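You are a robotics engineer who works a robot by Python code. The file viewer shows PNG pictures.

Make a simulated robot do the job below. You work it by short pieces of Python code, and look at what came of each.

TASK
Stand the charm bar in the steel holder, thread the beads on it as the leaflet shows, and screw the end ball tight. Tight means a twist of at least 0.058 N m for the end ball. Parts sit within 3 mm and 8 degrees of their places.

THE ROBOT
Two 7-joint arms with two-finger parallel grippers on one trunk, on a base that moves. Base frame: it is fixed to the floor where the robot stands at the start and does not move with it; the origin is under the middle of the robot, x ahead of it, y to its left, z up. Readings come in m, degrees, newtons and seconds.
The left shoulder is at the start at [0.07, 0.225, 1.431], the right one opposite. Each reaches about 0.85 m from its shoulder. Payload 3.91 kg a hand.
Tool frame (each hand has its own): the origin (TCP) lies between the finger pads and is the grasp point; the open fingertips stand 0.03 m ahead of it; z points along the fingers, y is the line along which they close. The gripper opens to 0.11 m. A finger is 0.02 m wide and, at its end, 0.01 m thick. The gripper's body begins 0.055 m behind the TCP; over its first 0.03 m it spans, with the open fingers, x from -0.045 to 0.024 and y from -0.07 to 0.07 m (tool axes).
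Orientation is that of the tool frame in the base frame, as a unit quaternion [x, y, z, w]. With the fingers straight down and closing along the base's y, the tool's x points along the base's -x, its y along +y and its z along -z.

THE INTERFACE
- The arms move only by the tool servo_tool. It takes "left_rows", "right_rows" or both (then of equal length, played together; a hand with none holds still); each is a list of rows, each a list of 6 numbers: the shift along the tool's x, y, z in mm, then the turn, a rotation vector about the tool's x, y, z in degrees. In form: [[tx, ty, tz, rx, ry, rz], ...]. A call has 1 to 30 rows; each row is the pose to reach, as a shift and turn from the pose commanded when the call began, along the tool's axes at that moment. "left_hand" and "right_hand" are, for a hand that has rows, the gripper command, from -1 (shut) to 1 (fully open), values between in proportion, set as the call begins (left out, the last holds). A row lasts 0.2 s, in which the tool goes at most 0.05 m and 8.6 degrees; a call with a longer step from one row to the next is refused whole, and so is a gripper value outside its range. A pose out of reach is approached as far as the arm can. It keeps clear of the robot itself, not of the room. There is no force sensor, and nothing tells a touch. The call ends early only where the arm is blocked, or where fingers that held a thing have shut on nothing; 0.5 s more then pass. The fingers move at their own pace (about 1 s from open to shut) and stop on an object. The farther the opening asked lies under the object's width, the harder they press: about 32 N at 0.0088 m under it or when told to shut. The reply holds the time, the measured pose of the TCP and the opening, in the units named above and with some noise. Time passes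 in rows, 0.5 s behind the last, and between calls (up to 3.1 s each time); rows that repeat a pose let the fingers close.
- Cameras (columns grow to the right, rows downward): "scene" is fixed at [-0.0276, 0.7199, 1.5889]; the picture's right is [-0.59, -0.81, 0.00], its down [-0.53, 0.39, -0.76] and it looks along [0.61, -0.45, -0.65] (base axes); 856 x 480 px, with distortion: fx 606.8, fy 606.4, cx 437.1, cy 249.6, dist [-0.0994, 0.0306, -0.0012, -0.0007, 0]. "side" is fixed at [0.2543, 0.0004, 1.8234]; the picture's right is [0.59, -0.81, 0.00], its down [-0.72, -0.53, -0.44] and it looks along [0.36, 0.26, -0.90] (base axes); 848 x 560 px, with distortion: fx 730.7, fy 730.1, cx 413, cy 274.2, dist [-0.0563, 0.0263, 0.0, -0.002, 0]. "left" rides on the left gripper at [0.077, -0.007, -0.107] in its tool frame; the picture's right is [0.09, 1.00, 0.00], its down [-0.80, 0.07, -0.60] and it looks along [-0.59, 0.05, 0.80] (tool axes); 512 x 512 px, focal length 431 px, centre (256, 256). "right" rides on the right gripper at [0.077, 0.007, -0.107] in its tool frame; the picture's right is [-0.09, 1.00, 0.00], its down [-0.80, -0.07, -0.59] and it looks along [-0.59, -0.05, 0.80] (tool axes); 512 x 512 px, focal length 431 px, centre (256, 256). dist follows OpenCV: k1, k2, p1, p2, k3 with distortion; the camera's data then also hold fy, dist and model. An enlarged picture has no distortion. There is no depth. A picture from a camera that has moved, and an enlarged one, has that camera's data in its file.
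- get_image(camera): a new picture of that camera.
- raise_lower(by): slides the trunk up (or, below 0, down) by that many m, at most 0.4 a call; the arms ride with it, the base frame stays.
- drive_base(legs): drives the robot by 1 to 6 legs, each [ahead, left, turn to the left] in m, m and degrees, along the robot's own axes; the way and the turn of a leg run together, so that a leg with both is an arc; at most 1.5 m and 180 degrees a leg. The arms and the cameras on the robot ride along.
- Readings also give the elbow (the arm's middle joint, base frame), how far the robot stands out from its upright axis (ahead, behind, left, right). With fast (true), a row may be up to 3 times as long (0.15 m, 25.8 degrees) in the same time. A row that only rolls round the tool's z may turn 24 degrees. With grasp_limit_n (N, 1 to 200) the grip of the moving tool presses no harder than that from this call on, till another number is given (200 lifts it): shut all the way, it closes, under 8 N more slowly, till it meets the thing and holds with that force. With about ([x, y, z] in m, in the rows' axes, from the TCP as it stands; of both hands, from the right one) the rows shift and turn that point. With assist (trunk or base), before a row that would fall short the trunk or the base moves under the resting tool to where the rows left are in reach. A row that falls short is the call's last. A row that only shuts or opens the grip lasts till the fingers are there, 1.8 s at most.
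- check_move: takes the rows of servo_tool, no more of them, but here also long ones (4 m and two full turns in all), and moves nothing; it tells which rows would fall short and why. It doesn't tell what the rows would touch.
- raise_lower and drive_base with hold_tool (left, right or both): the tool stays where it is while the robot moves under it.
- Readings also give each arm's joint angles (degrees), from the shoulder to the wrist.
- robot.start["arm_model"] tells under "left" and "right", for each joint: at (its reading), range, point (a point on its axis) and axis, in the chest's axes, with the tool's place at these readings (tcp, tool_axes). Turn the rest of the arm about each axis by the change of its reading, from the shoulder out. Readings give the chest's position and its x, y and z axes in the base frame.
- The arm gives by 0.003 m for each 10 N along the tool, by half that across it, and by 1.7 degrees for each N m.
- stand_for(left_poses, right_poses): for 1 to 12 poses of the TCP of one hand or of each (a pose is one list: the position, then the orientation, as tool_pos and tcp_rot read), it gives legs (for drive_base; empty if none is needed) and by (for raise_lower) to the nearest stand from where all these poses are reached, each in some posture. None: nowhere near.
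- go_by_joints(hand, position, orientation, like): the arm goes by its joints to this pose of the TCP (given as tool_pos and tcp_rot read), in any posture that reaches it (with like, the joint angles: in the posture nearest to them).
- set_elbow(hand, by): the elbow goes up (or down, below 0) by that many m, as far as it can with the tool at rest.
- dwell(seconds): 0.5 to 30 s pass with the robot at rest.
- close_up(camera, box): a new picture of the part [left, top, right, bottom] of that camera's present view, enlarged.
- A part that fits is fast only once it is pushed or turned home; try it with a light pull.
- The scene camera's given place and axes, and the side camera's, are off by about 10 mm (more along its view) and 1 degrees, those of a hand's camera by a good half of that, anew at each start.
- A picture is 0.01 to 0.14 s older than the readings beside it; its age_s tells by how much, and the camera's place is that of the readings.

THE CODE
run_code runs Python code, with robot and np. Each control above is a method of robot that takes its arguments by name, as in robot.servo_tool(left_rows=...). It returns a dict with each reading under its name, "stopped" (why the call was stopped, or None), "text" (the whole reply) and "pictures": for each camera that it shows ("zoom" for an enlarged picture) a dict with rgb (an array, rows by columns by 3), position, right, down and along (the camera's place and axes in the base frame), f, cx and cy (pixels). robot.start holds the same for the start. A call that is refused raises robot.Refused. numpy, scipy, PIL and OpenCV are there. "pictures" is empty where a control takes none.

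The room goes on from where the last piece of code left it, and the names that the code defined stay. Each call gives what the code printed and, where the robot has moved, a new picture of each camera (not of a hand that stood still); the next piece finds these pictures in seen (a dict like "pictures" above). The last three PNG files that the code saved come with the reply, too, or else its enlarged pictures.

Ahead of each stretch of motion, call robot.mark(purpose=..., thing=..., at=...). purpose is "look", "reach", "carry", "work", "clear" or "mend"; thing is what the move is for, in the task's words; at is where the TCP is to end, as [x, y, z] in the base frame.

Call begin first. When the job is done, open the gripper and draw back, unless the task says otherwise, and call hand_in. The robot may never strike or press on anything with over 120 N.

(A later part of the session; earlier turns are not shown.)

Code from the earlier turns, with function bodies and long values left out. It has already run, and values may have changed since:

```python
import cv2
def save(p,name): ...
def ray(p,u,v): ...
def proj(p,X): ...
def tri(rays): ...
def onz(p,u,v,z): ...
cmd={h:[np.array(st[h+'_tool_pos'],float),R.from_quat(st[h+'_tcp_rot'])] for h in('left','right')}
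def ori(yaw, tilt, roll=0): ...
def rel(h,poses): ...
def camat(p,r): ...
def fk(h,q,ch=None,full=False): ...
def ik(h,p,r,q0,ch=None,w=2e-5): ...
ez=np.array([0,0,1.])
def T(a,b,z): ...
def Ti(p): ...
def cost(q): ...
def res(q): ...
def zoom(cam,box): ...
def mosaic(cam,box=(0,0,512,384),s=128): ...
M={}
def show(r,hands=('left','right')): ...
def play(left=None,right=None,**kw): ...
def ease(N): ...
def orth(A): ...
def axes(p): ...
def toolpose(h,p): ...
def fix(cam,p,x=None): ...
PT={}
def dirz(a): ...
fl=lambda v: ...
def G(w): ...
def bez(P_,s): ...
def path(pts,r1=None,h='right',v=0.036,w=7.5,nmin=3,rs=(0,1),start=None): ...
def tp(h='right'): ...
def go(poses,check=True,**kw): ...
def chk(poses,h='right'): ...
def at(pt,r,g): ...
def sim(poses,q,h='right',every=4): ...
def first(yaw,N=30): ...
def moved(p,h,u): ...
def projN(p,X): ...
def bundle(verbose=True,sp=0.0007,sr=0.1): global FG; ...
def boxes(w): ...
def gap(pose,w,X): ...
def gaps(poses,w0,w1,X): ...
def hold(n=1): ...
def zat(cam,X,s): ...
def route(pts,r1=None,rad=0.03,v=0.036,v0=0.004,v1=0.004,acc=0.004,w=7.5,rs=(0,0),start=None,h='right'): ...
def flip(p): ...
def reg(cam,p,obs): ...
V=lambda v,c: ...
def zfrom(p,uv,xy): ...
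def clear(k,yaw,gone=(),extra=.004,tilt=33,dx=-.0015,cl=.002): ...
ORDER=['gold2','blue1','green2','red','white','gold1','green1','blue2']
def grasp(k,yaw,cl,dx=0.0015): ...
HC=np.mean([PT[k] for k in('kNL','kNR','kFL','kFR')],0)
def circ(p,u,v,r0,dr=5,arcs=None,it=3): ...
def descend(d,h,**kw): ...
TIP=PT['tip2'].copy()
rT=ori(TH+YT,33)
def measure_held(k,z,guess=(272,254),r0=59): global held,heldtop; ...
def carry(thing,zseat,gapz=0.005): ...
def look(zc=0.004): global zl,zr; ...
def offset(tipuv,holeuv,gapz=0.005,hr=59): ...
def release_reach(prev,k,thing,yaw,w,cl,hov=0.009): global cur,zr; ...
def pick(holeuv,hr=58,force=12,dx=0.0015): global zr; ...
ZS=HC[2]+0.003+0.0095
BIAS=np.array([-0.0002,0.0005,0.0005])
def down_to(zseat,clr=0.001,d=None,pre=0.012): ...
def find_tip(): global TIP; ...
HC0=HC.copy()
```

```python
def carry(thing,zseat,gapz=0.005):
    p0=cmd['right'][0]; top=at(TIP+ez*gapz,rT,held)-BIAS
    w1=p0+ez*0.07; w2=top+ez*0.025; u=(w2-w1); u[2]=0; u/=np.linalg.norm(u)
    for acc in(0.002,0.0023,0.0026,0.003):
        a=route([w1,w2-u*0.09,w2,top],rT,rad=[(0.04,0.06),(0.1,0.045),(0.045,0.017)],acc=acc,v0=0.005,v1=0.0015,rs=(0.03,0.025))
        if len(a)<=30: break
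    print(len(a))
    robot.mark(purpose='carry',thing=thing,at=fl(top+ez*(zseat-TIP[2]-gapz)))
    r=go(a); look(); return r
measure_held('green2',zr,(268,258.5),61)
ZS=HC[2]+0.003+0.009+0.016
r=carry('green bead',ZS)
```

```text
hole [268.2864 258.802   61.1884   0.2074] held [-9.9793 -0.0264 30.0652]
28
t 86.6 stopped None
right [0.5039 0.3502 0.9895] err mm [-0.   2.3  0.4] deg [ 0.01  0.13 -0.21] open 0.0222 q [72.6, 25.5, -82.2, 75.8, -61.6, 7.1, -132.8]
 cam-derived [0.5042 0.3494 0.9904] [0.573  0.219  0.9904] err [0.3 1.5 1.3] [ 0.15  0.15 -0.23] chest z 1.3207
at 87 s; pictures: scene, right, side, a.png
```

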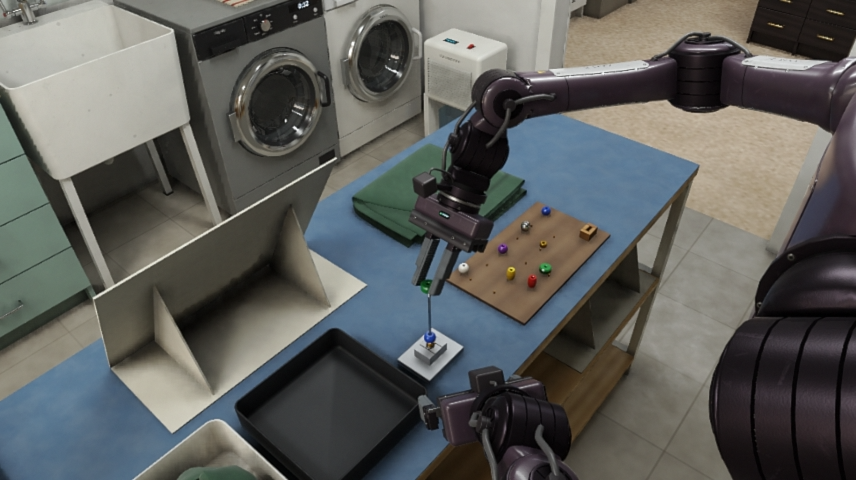

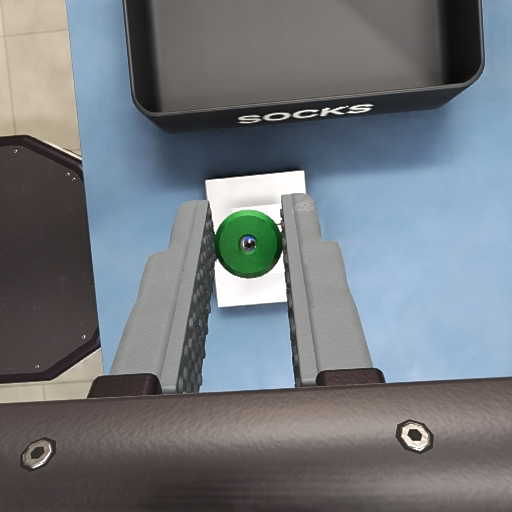

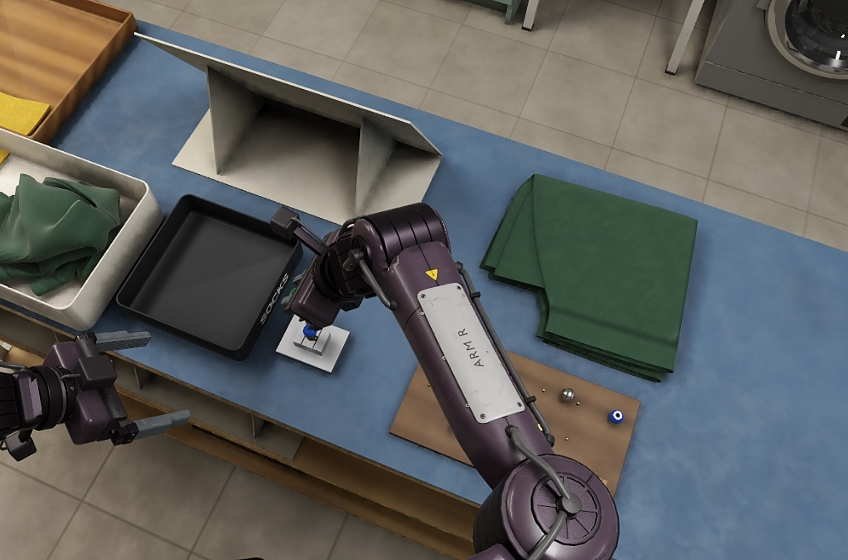

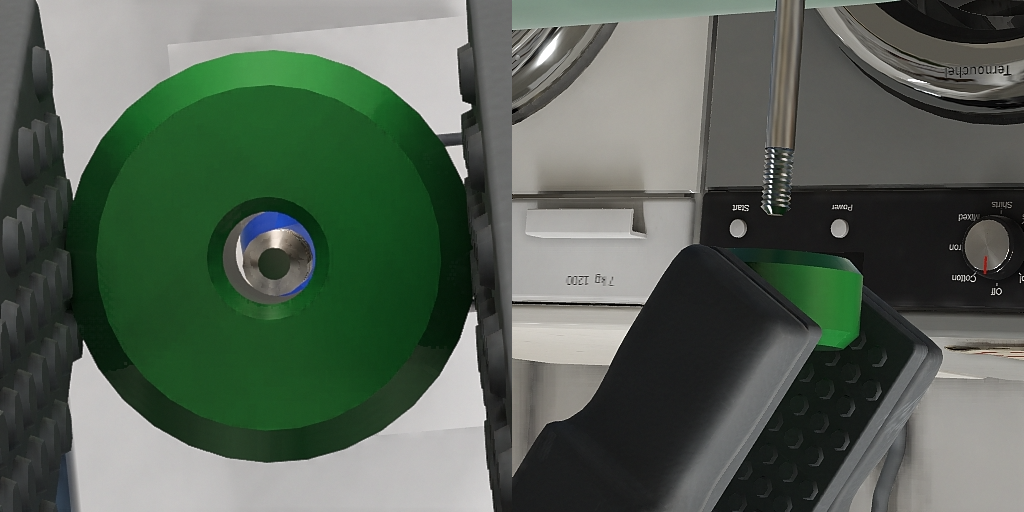

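```python
def thread(d,zseat,clr=0.001):
    p0=cmd['right'][0]; c=HC.copy(); c[2]=zseat+clr; end=at(c,rT,held)-BIAS; H_=p0[2]-end[2]
    if H_<0.045: end[:2]=(p0+d)[:2]+(end-p0-d)[:2]*0.5
    h1=min(0.014,H_*.5); print('shift',Ti(end-p0)*1000)
    a=route([p0+d-ez*0.003,p0+d-ez*h1],rad=0.002,v=0.003,v0=0.0015,v1=0.003,acc=0.0008)
    a+=route([end],start=a[-1],v=0.013,v0=0.003,v1=0.002,acc=0.002)
    r=go(a,check=False); look(zseat+0.004-TIP[2]); return r
d=offset((274,263.5),(268.3,258.8),0.0055,61)
r=thread(d*0.4,ZS)
```

```text
hole [268.2024 258.4163  61.2525   0.2422] tip [274.1867 263.7715  16.0741   0.2366]
offset [-0.7665 -0.7325  0.    ]
shift [ -0.1527  -0.4923 -99.8071]
t 90.5 stopped None
right [0.5034 0.3476 0.8898] err mm [-0.5  0.2  0.5] deg [ 0.01  0.13 -0.21] open 0.0222 q [65.2, 20.8, -87.8, 64.3, -52.2, 7.9, -141.1]
 cam-derived [0.5027 0.3475 0.8888] [0.571  0.2176 0.8888] err [-1.2  0.1 -0.5] [-0.01  0.18 -0.22] chest z 1.3207
at 90 s; pictures: scene, right, side, a.png
```

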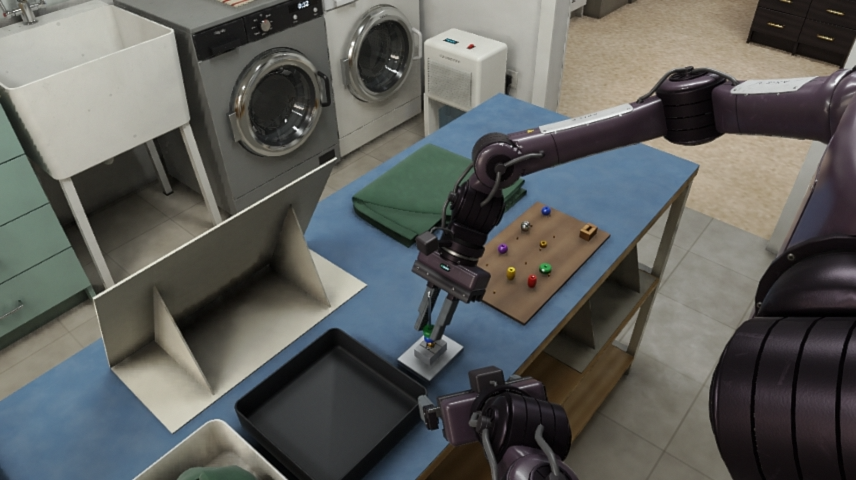

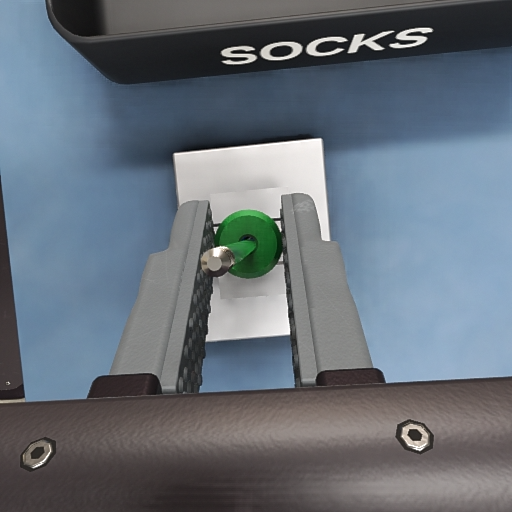

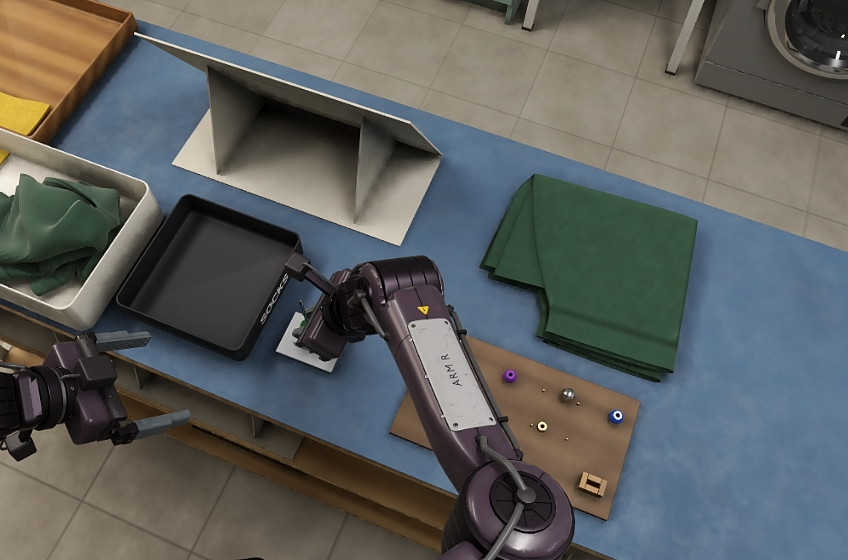

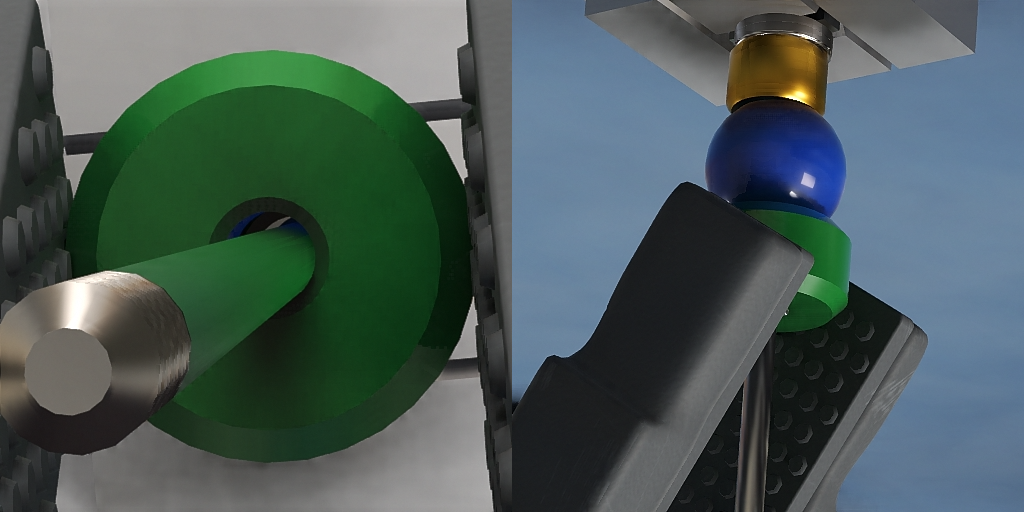

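```python
r=release_reach('green bead','red','red bead',45,0.031,0.003)
```

```text
gaps [15, 15, 20, 34, 53, 77, 104, 131, 157, 181, 200, 214, 218, 218, 218]
t 91.2 stopped None
right [0.5038 0.3475 0.8899] err mm [-0.1  0.1  0.6] deg [-0.08  0.19 -0.18] open 0.0313 q [65.2, 20.7, -87.8, 64.1, -52.3, 8.0, -141.1]
 cam-derived [0.5036 0.3471 0.8903] [0.5719 0.217  0.8903] err [-0.3 -0.3  1. ] [-0.    0.24 -0.22] chest z 1.3207
t 95.2 stopped None
right [0.5185 0.1014 0.8475] err mm [-0.2 -1.  -1.1] deg [0.26 0.03 0.26] open 0.0313 q [45.3, 60.7, -80.0, 92.6, -29.0, -7.2, -118.8]
 cam-derived [0.5187 0.1021 0.8489] [ 0.5281 -0.0246  0.8489] err [-0.1 -0.4  0.3] [ 0.24 -0.01  0.15] chest z 1.3203
expected hole [280.8911 236.3707]
at 95 s; pictures: scene, right, side, a.png
```

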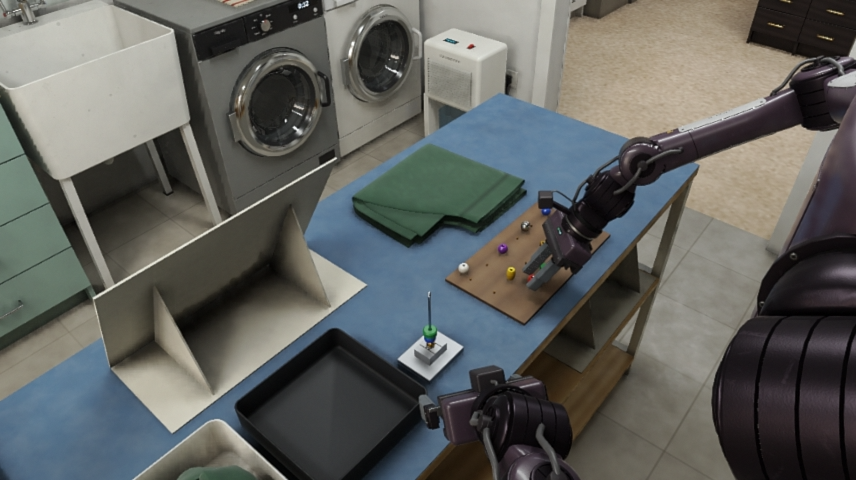

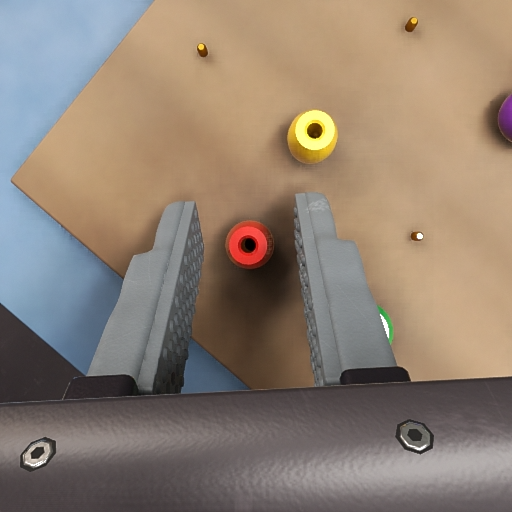

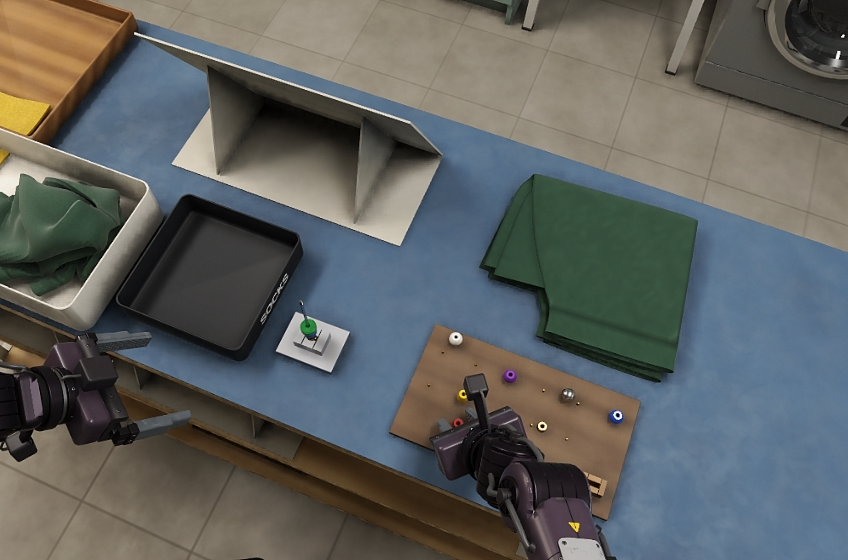

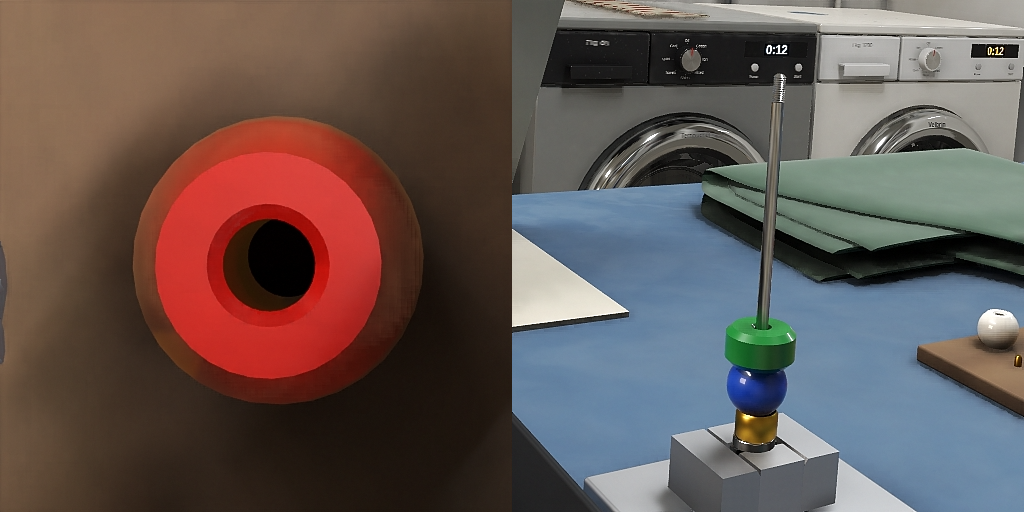

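```python
r=pick((268,265.5),61)
find_tip()
```

```text
hole [268.1899 265.6049  61.4726   0.2294]
corr [-0.8175 -0.6932  0.    ]
t 96.2 stopped None
right [0.5175 0.1017 0.8398] err mm [-0.6  0.1  0.2] deg [0.26 0.03 0.26] open 0.0313 q [44.7, 60.1, -80.3, 91.5, -28.1, -6.9, -119.4]
 cam-derived [0.5176 0.1022 0.8412] [ 0.5271 -0.0242  0.8412] err [-0.5  0.7  1.6] [ 0.32 -0.03  0.2 ] chest z 1.3203
t 98.3 stopped None
right [0.5178 0.1013 0.8398] err mm [-0.3 -0.3  0.2] deg [0.22 0.17 0.13] open 0.0152 q [44.8, 60.0, -80.3, 91.3, -28.3, -6.7, -119.4]
 cam-derived [0.5189 0.102  0.8403] [ 0.5283 -0.0247  0.8403] err [0.8 0.4 0.7] [0.38 0.18 0.1 ] chest z 1.3203
scene 0.98 -2.0 1.3333333333333321
side 0.95 -2.666666666666668 -1.3333333333333321
tip vs holder [  0.0764   0.4514 123.7903] [0.0, 0.0]
at 98 s; pictures: scene, right, side, a.png
```

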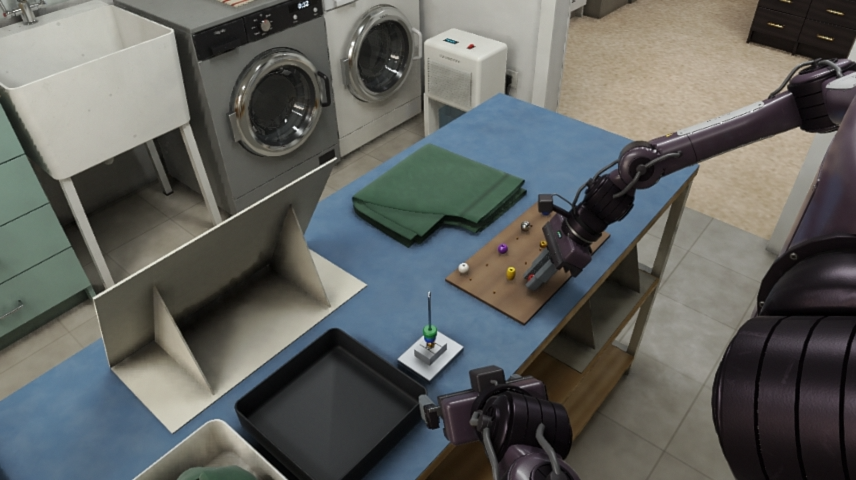

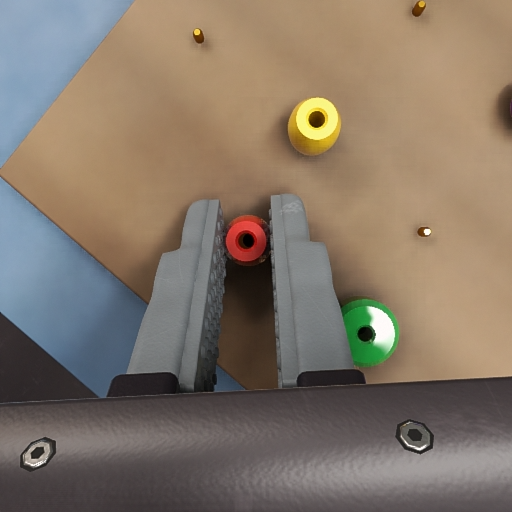

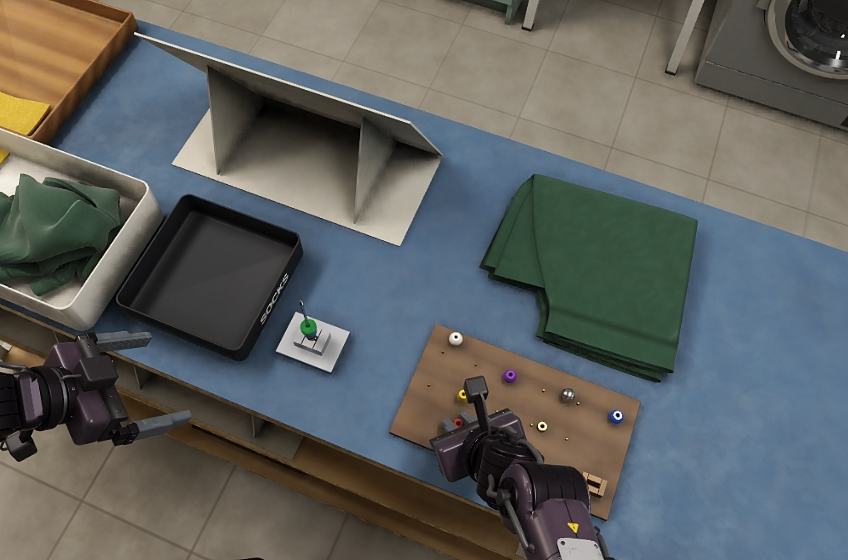

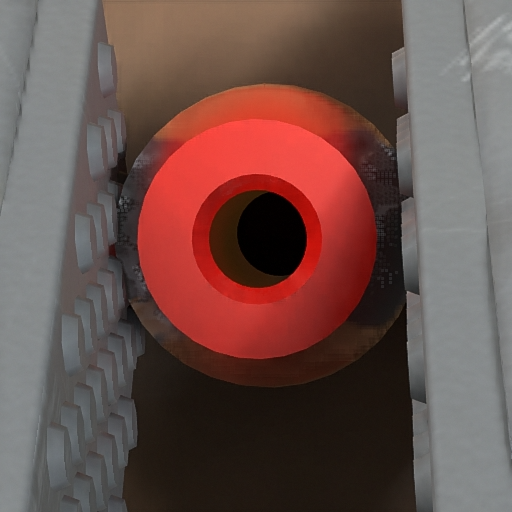

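```python
measure_held('red',zr,(257,239),65)
ZS=HC[2]+0.003+0.009+0.016+0.012
r=carry('red bead',ZS)
```

```text
hole [257.0426 239.2043  65.0196   0.2207] held [-9.6522  0.0806 31.7459]
24
t 104.0 stopped None
right [0.504  0.3456 0.9918] err mm [-0.  -1.1  1.5] deg [ 0.01  0.08 -0.05] open 0.0152 q [71.8, 25.6, -80.4, 75.6, -63.0, 6.5, -133.8]
 cam-derived [0.5044 0.3464 0.9908] [0.5725 0.2161 0.9908] err [ 0.4 -0.3  0.5] [-0.04  0.18 -0.01] chest z 1.3209
at 104 s; pictures: scene, right, side, a.png
```

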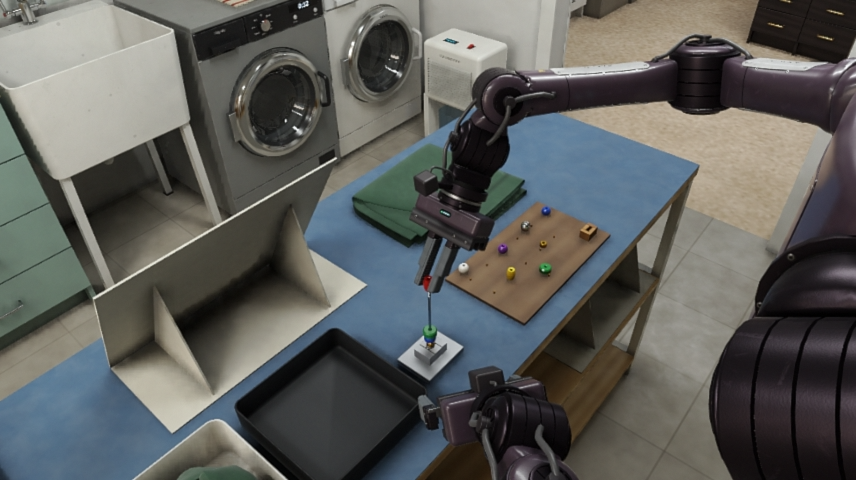

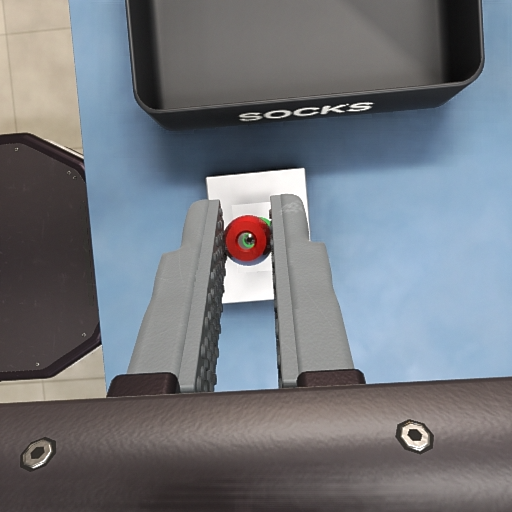

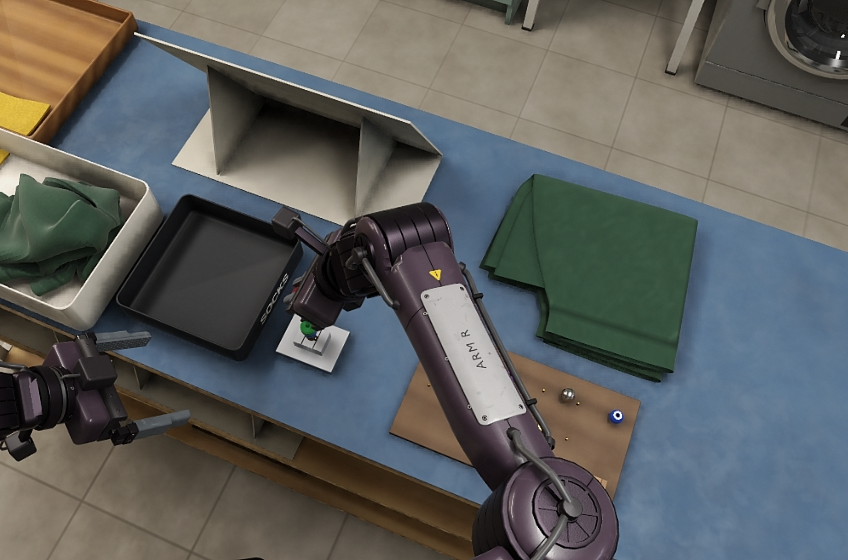

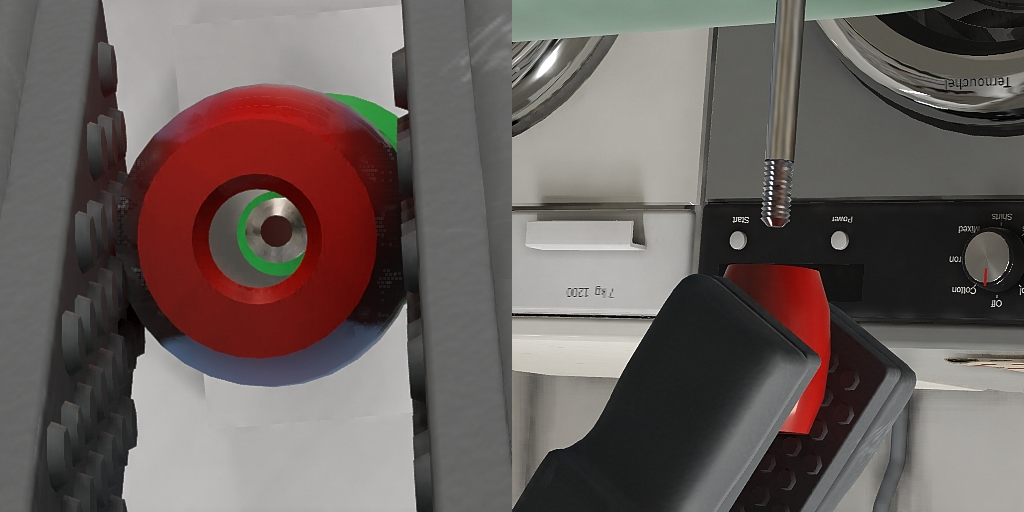

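```python
d=offset((276.5,231),(257,239),0.0052,65)
r=thread(d*0.4,ZS)
```

```text
hole [256.9933 238.971   65.0178   0.2141] tip [276.5588 231.1238  15.8469   0.0698]
offset [-0.6016 -0.0403  0.    ]
shift [ -0.0764  -0.4514 -87.8071]
t 107.7 stopped None
right [0.5047 0.3464 0.9033] err mm [0.6 0.2 0.8] deg [0.17 0.05 0.1 ] open 0.0152 q [65.3, 21.7, -85.4, 65.7, -54.6, 7.0, -141.4]
 cam-derived [0.5041 0.3465 0.9027] [0.5722 0.2163 0.9027] err [0.  0.3 0.2] [ 0.08  0.09 -0.05] chest z 1.3209
at 108 s; pictures: scene, right, side, a.png
```

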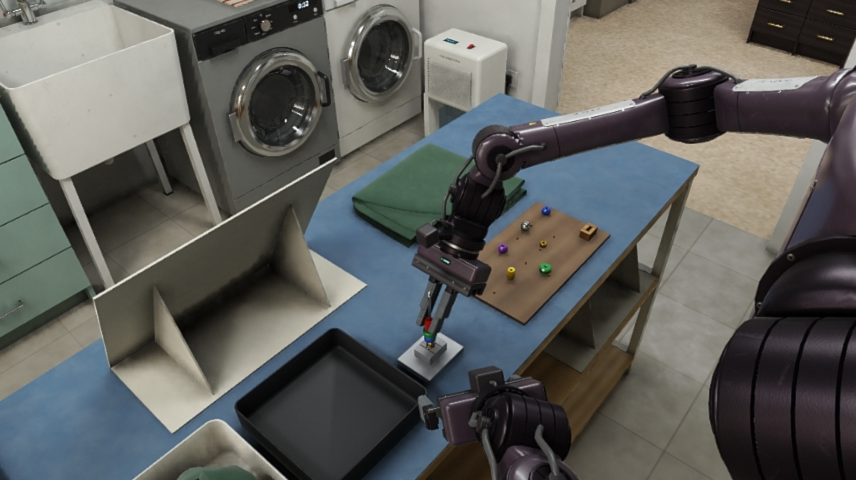

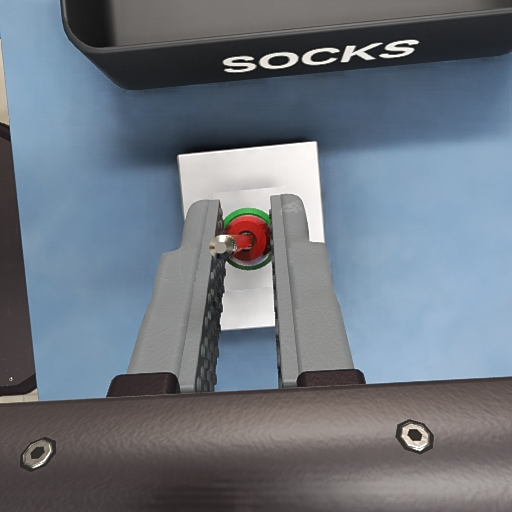

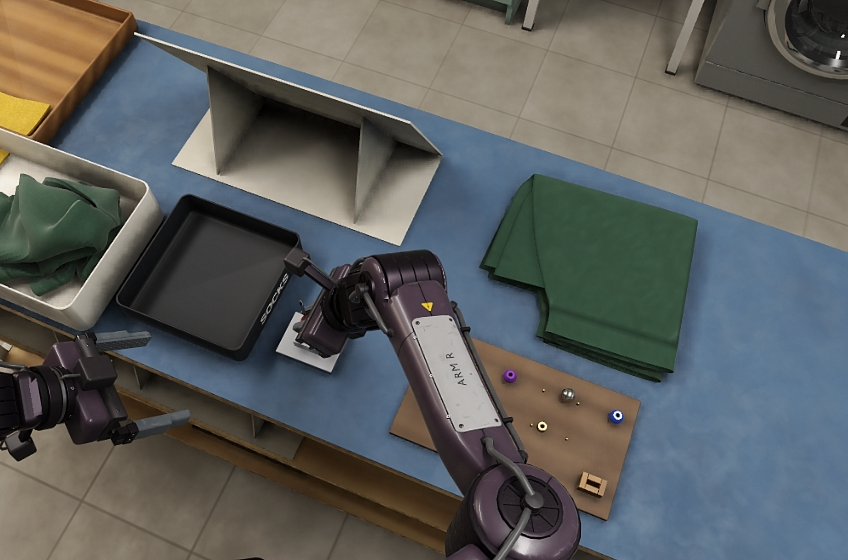

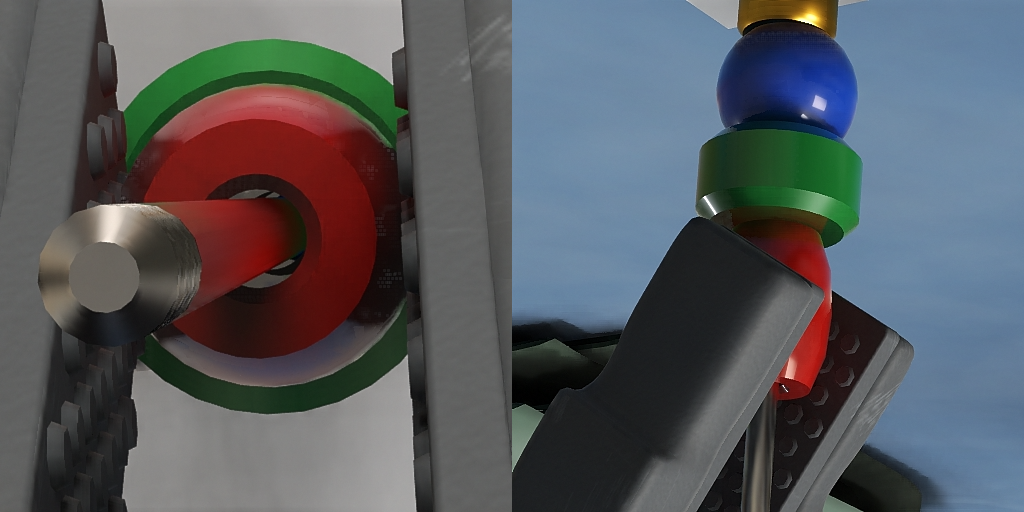

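```python
r=release_reach('red bead','white','white bead',32,0.030,0.002)
```

```text
gaps [14, 15, 21, 34, 51, 67, 83, 101, 111, 119, 130, 139, 142, 142, 142]
t 108.4 stopped None
right [0.5042 0.3468 0.9035] err mm [0.1 0.6 1. ] deg [0.17 0.05 0.1 ] open 0.03 q [65.4, 21.6, -85.4, 65.7, -54.7, 7.0, -141.3]
 cam-derived [0.5037 0.3468 0.9029] [0.5718 0.2167 0.9029] err [-0.4  0.6  0.4] [ 0.05  0.15 -0.02] chest z 1.3209
t 111.8 stopped None
right [0.6225 0.1806 0.8475] err mm [-0.5 -0.8 -0.1] deg [-0.06  0.08 -0.15] open 0.03 q [51.5, 38.9, -75.6, 69.3, -34.3, -14.0, -110.7]
 cam-derived [0.624  0.1796 0.8476] [0.6488 0.0256 0.8476] err [ 1.  -1.7  0. ] [-0.02  0.03 -0.13] chest z 1.3211
expected hole [250.9865 229.6323]
at 112 s; pictures: scene, right, side, a.png
```

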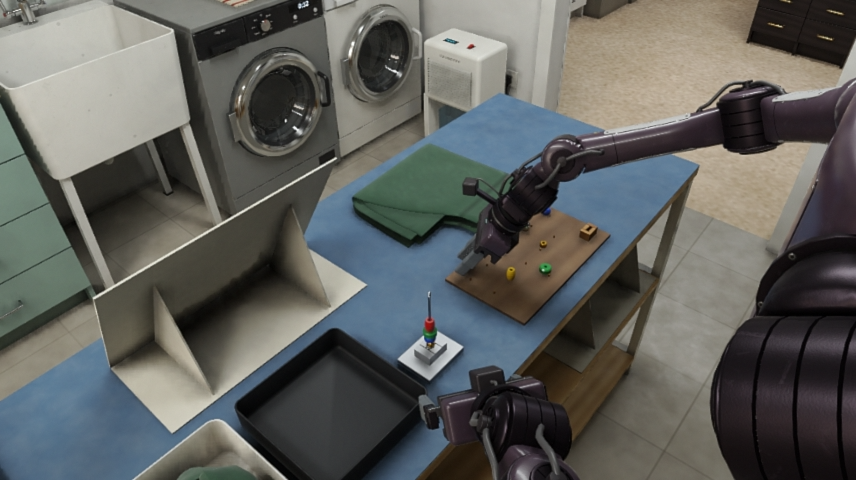

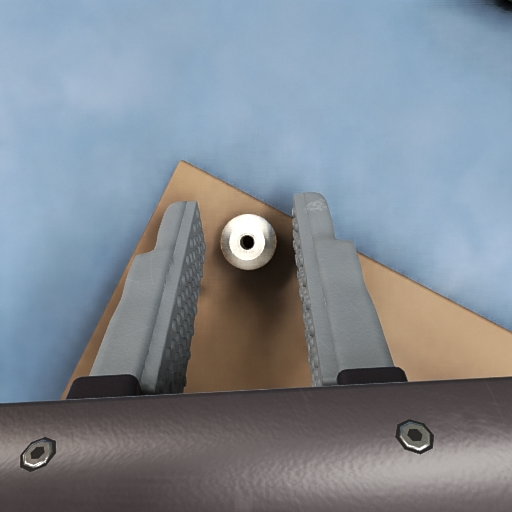

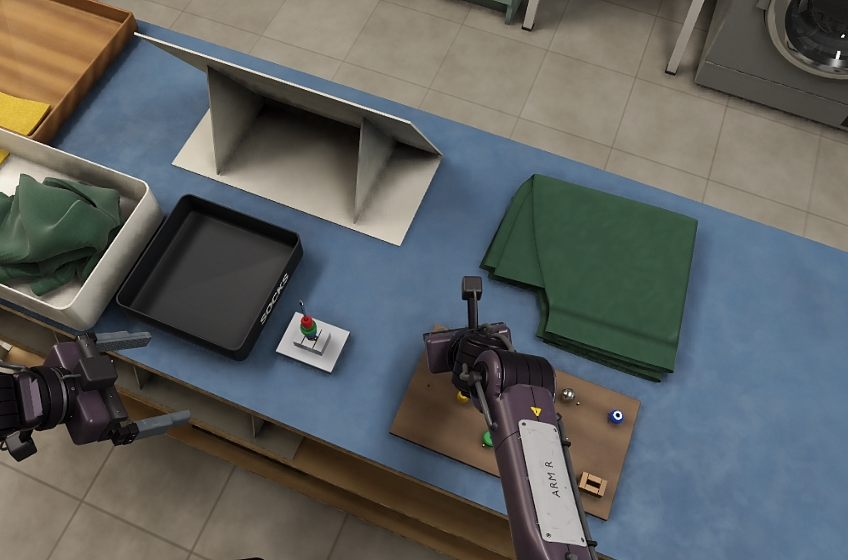

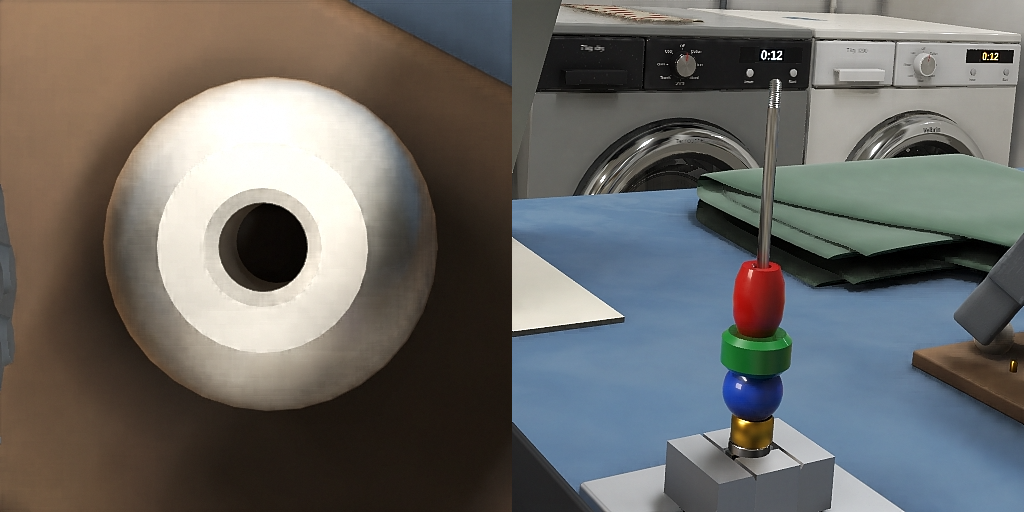

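```python
r=pick((263,247),59)
find_tip()
```

```text
hole [262.3625 247.4791  59.23     0.248 ]
corr [-0.4198  0.5017  0.    ]
t 113.0 stopped None
right [0.6226 0.1814 0.8397] err mm [ 0.1 -0.3  1.1] deg [ 0.02  0.11 -0.02] open 0.03 q [50.9, 38.0, -76.0, 67.9, -33.2, -13.6, -111.3]
 cam-derived [0.6232 0.1812 0.84  ] [0.6485 0.0273 0.84  ] err [ 0.7 -0.6  1.4] [ 0.22 -0.06 -0.17] chest z 1.3211
t 114.9 stopped None
right [0.6222 0.1816 0.8399] err mm [-0.3 -0.1  1.3] deg [-0.19  0.02 -0.08] open 0.0181 q [51.0, 38.0, -76.1, 68.0, -33.5, -13.9, -111.2]
 cam-derived [0.6232 0.182  0.8396] [0.6486 0.0281 0.8396] err [0.7 0.3 1. ] [-0.16 -0.04 -0.13] chest z 1.3211
scene 0.98 -2.333333333333332 1.3333333333333321
side 0.94 -2.666666666666668 -1.6666666666666679
tip vs holder [  0.1527   0.4923 123.7733] [0.0, 0.0]
at 115 s; pictures: scene, right, side, a.png
```

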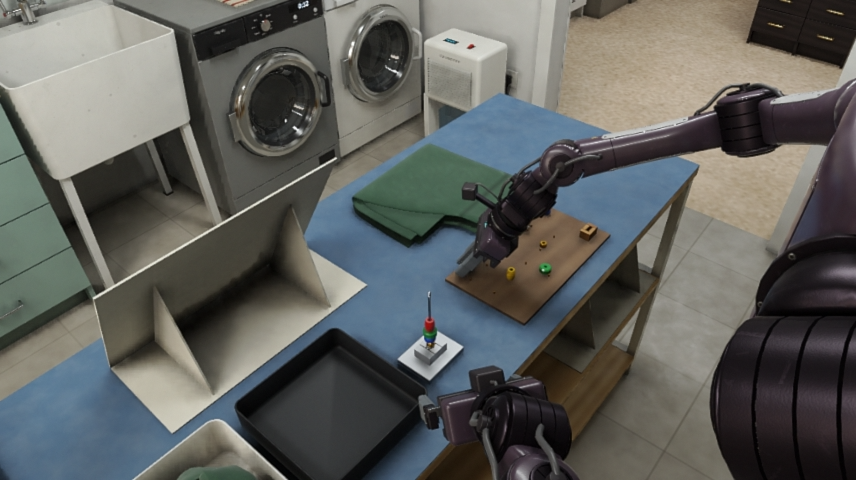

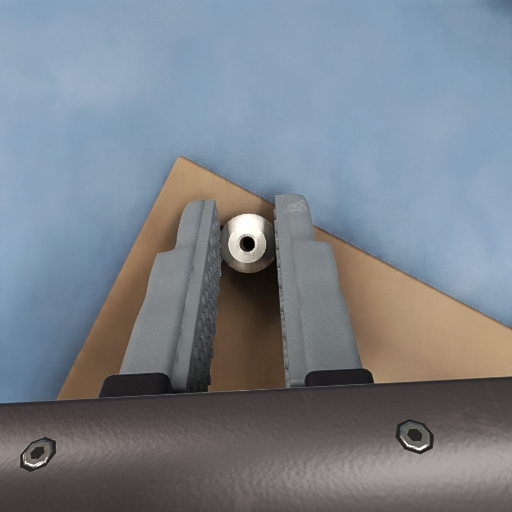

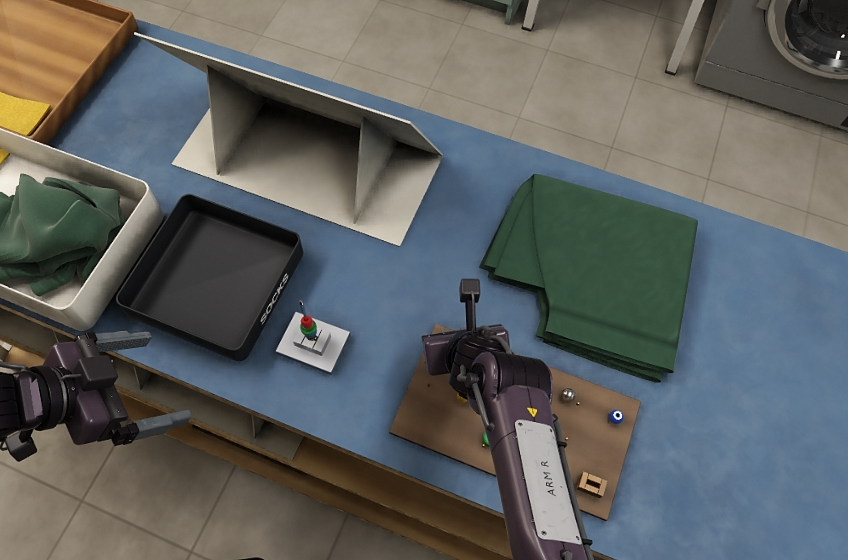

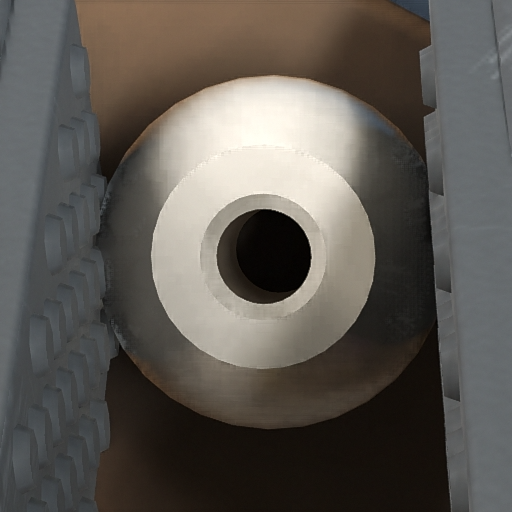

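```python
measure_held('white',zr,(263.5,257),63)
ZS=HC[2]+0.003+0.009+0.016+0.012+0.022
r=carry('white bead',ZS)
```

```text
hole [263.1517 256.9816  63.0687   0.245 ] held [-9.8731 -0.1511 30.3502]
23
t 120.1 stopped None
right [0.5048 0.3463 0.9884] err mm [ 0.7 -1.4 -0.9] deg [0.   0.19 0.15] open 0.0181 q [71.2, 25.3, -79.9, 75.1, -63.3, 6.1, -134.3]
 cam-derived [0.5029 0.347  0.9881] [0.5711 0.217  0.9881] err [-1.2 -0.7 -1.2] [-0.05  0.28  0.03] chest z 1.32
at 120 s; pictures: scene, right, side, a.png
```

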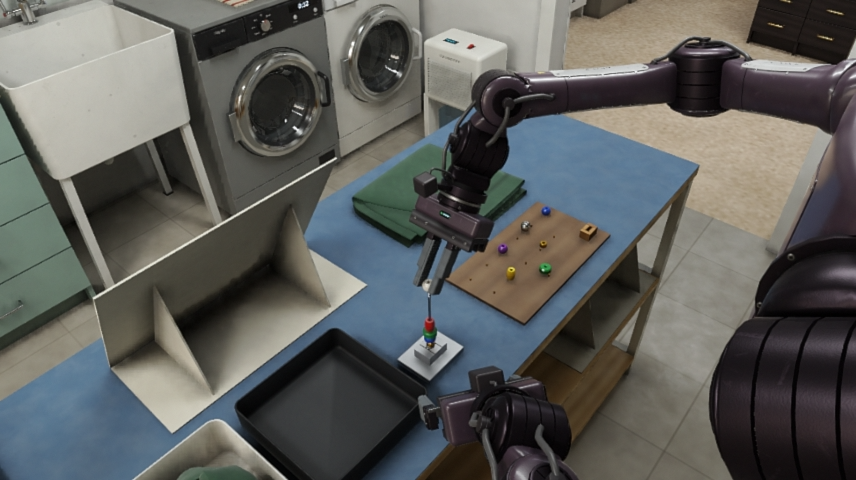

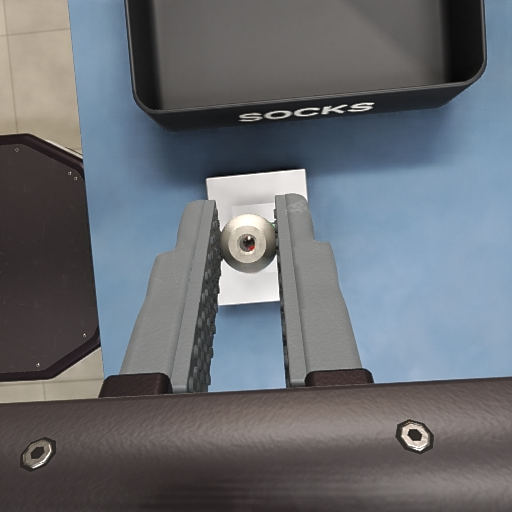

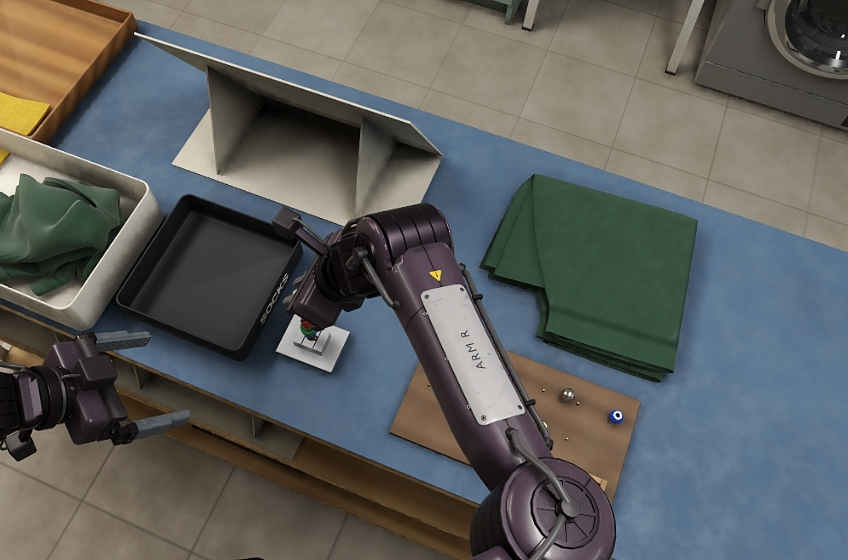

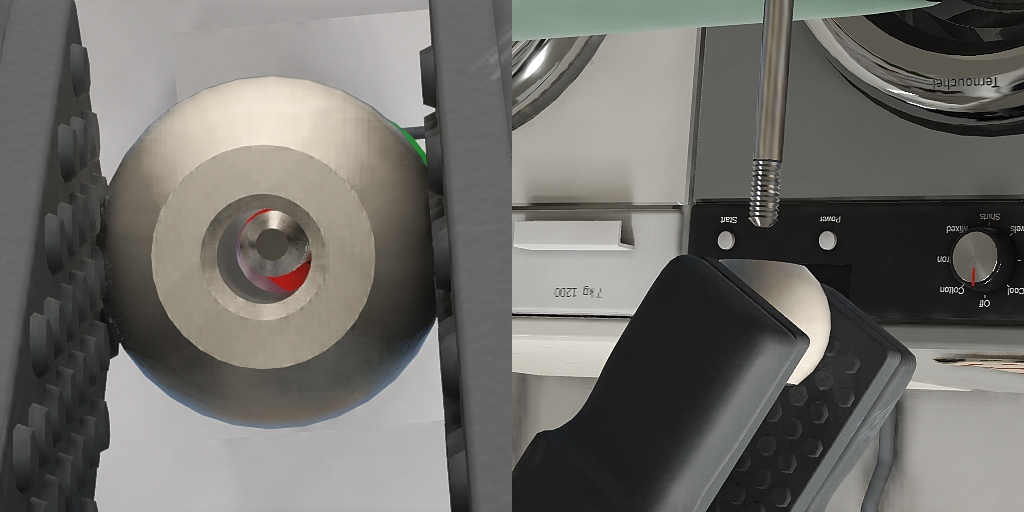

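```python
d=offset((272,244),(263.2,257),0.0045,63)
r=thread(d*0.5,ZS)
```

```text
hole [263.366  257.0891  63.0679   0.1902] tip [272.0945 244.4833  16.2547   0.2231]
offset [-0.8094  0.2598  0.    ]
shift [ -0.1527  -0.4923 -65.8071]
t 123.4 stopped None
right [0.5041 0.3473 0.9226] err mm [ 0.   0.1 -0.9] deg [-0.18  0.19  0.07] open 0.0181 q [66.5, 22.5, -83.7, 68.0, -57.1, 6.3, -139.9]
 cam-derived [0.504  0.3475 0.9245] [0.5723 0.2172 0.9245] err [-0.1  0.3  1.1] [0.03 0.25 0.12] chest z 1.32
at 123 s; pictures: scene, right, side, a.png
```

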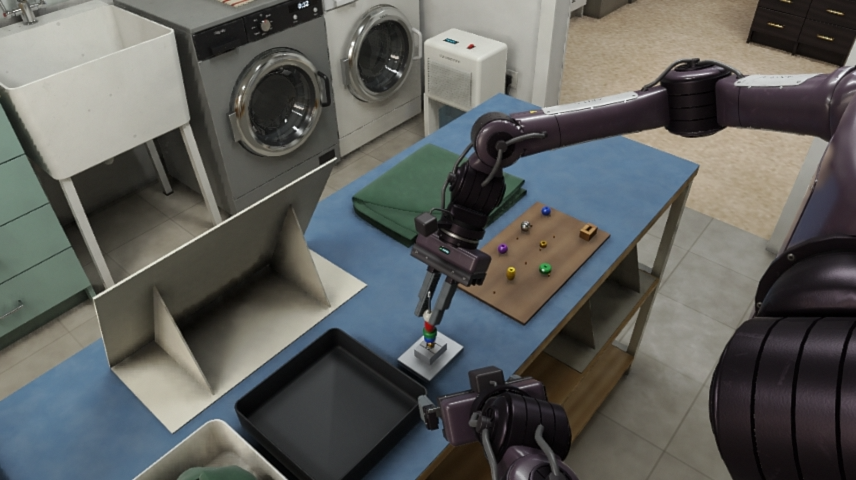

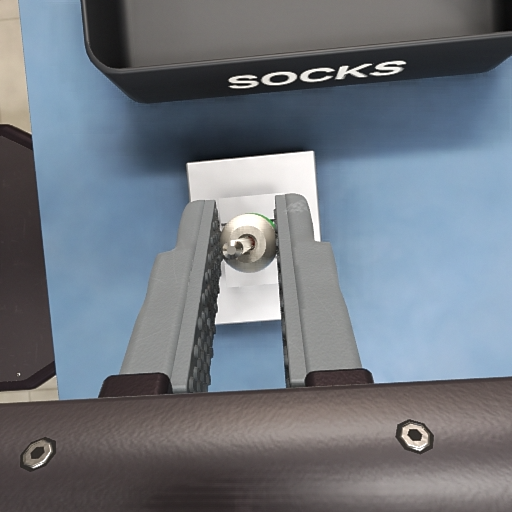

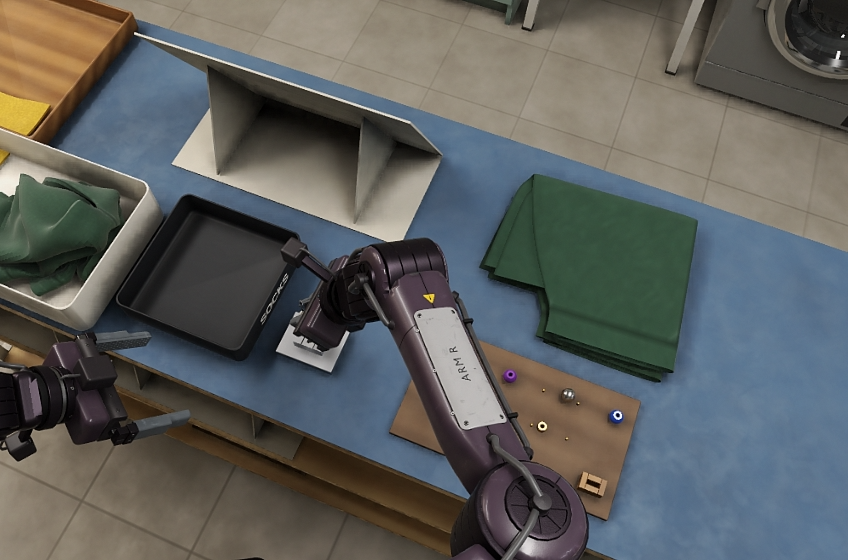

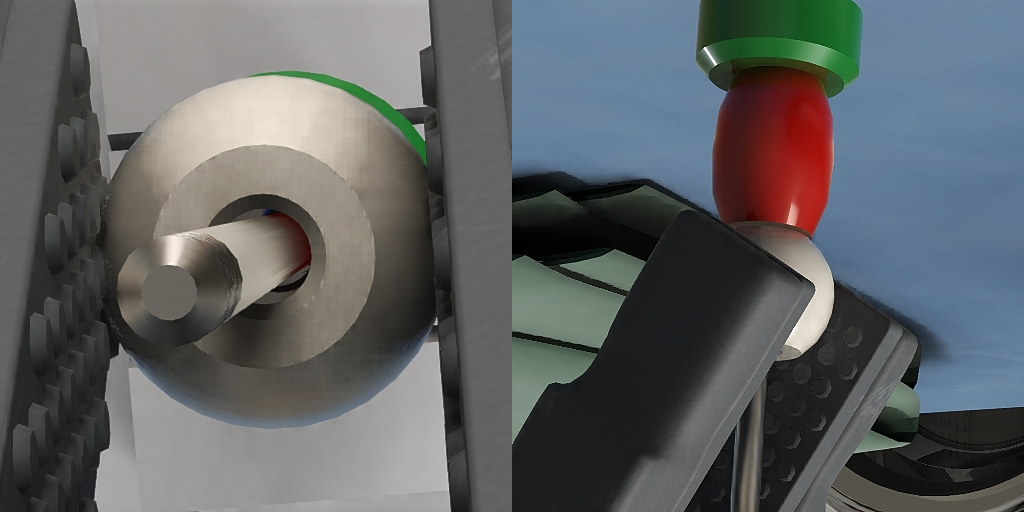

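```python
print(clear('gold1',75,ORDER[:5],extra=.007))
r=release_reach('white bead','gold1','gold bead',75,0.028,0.0019)
```

```text
4.9:p6
gaps [13, 13, 19, 34, 54, 79, 108, 141, 175, 210, 242, 271, 295, 315, 328, 329, 328, 327]
t 123.9 stopped None
right [0.5044 0.3472 0.9228] err mm [ 0.3  0.  -0.7] deg [-0.17  0.33  0.2 ] open 0.0282 q [66.6, 22.4, -83.7, 67.8, -57.2, 6.5, -140.0]
 cam-derived [0.5043 0.3473 0.9248] [0.5725 0.2169 0.9248] err [0.2 0.1 1.3] [-0.02  0.33  0.18] chest z 1.32
t 128.6 stopped None
right [0.5927 0.0054 0.8479] err mm [-0.6  0.8  0.4] deg [-0.05 -0.07 -0.  ] open 0.0282 q [60.5, 48.6, -87.6, 50.0, -52.4, 29.6, -162.1]
 cam-derived [0.594  0.0045 0.8486] [ 0.5779 -0.1373  0.8486] err [ 0.7 -0.1  1.1] [0.05 0.01 0.16] chest z 1.3205
expected hole [283.6525 244.0165]
at 129 s; pictures: scene, right, side, a.png
```

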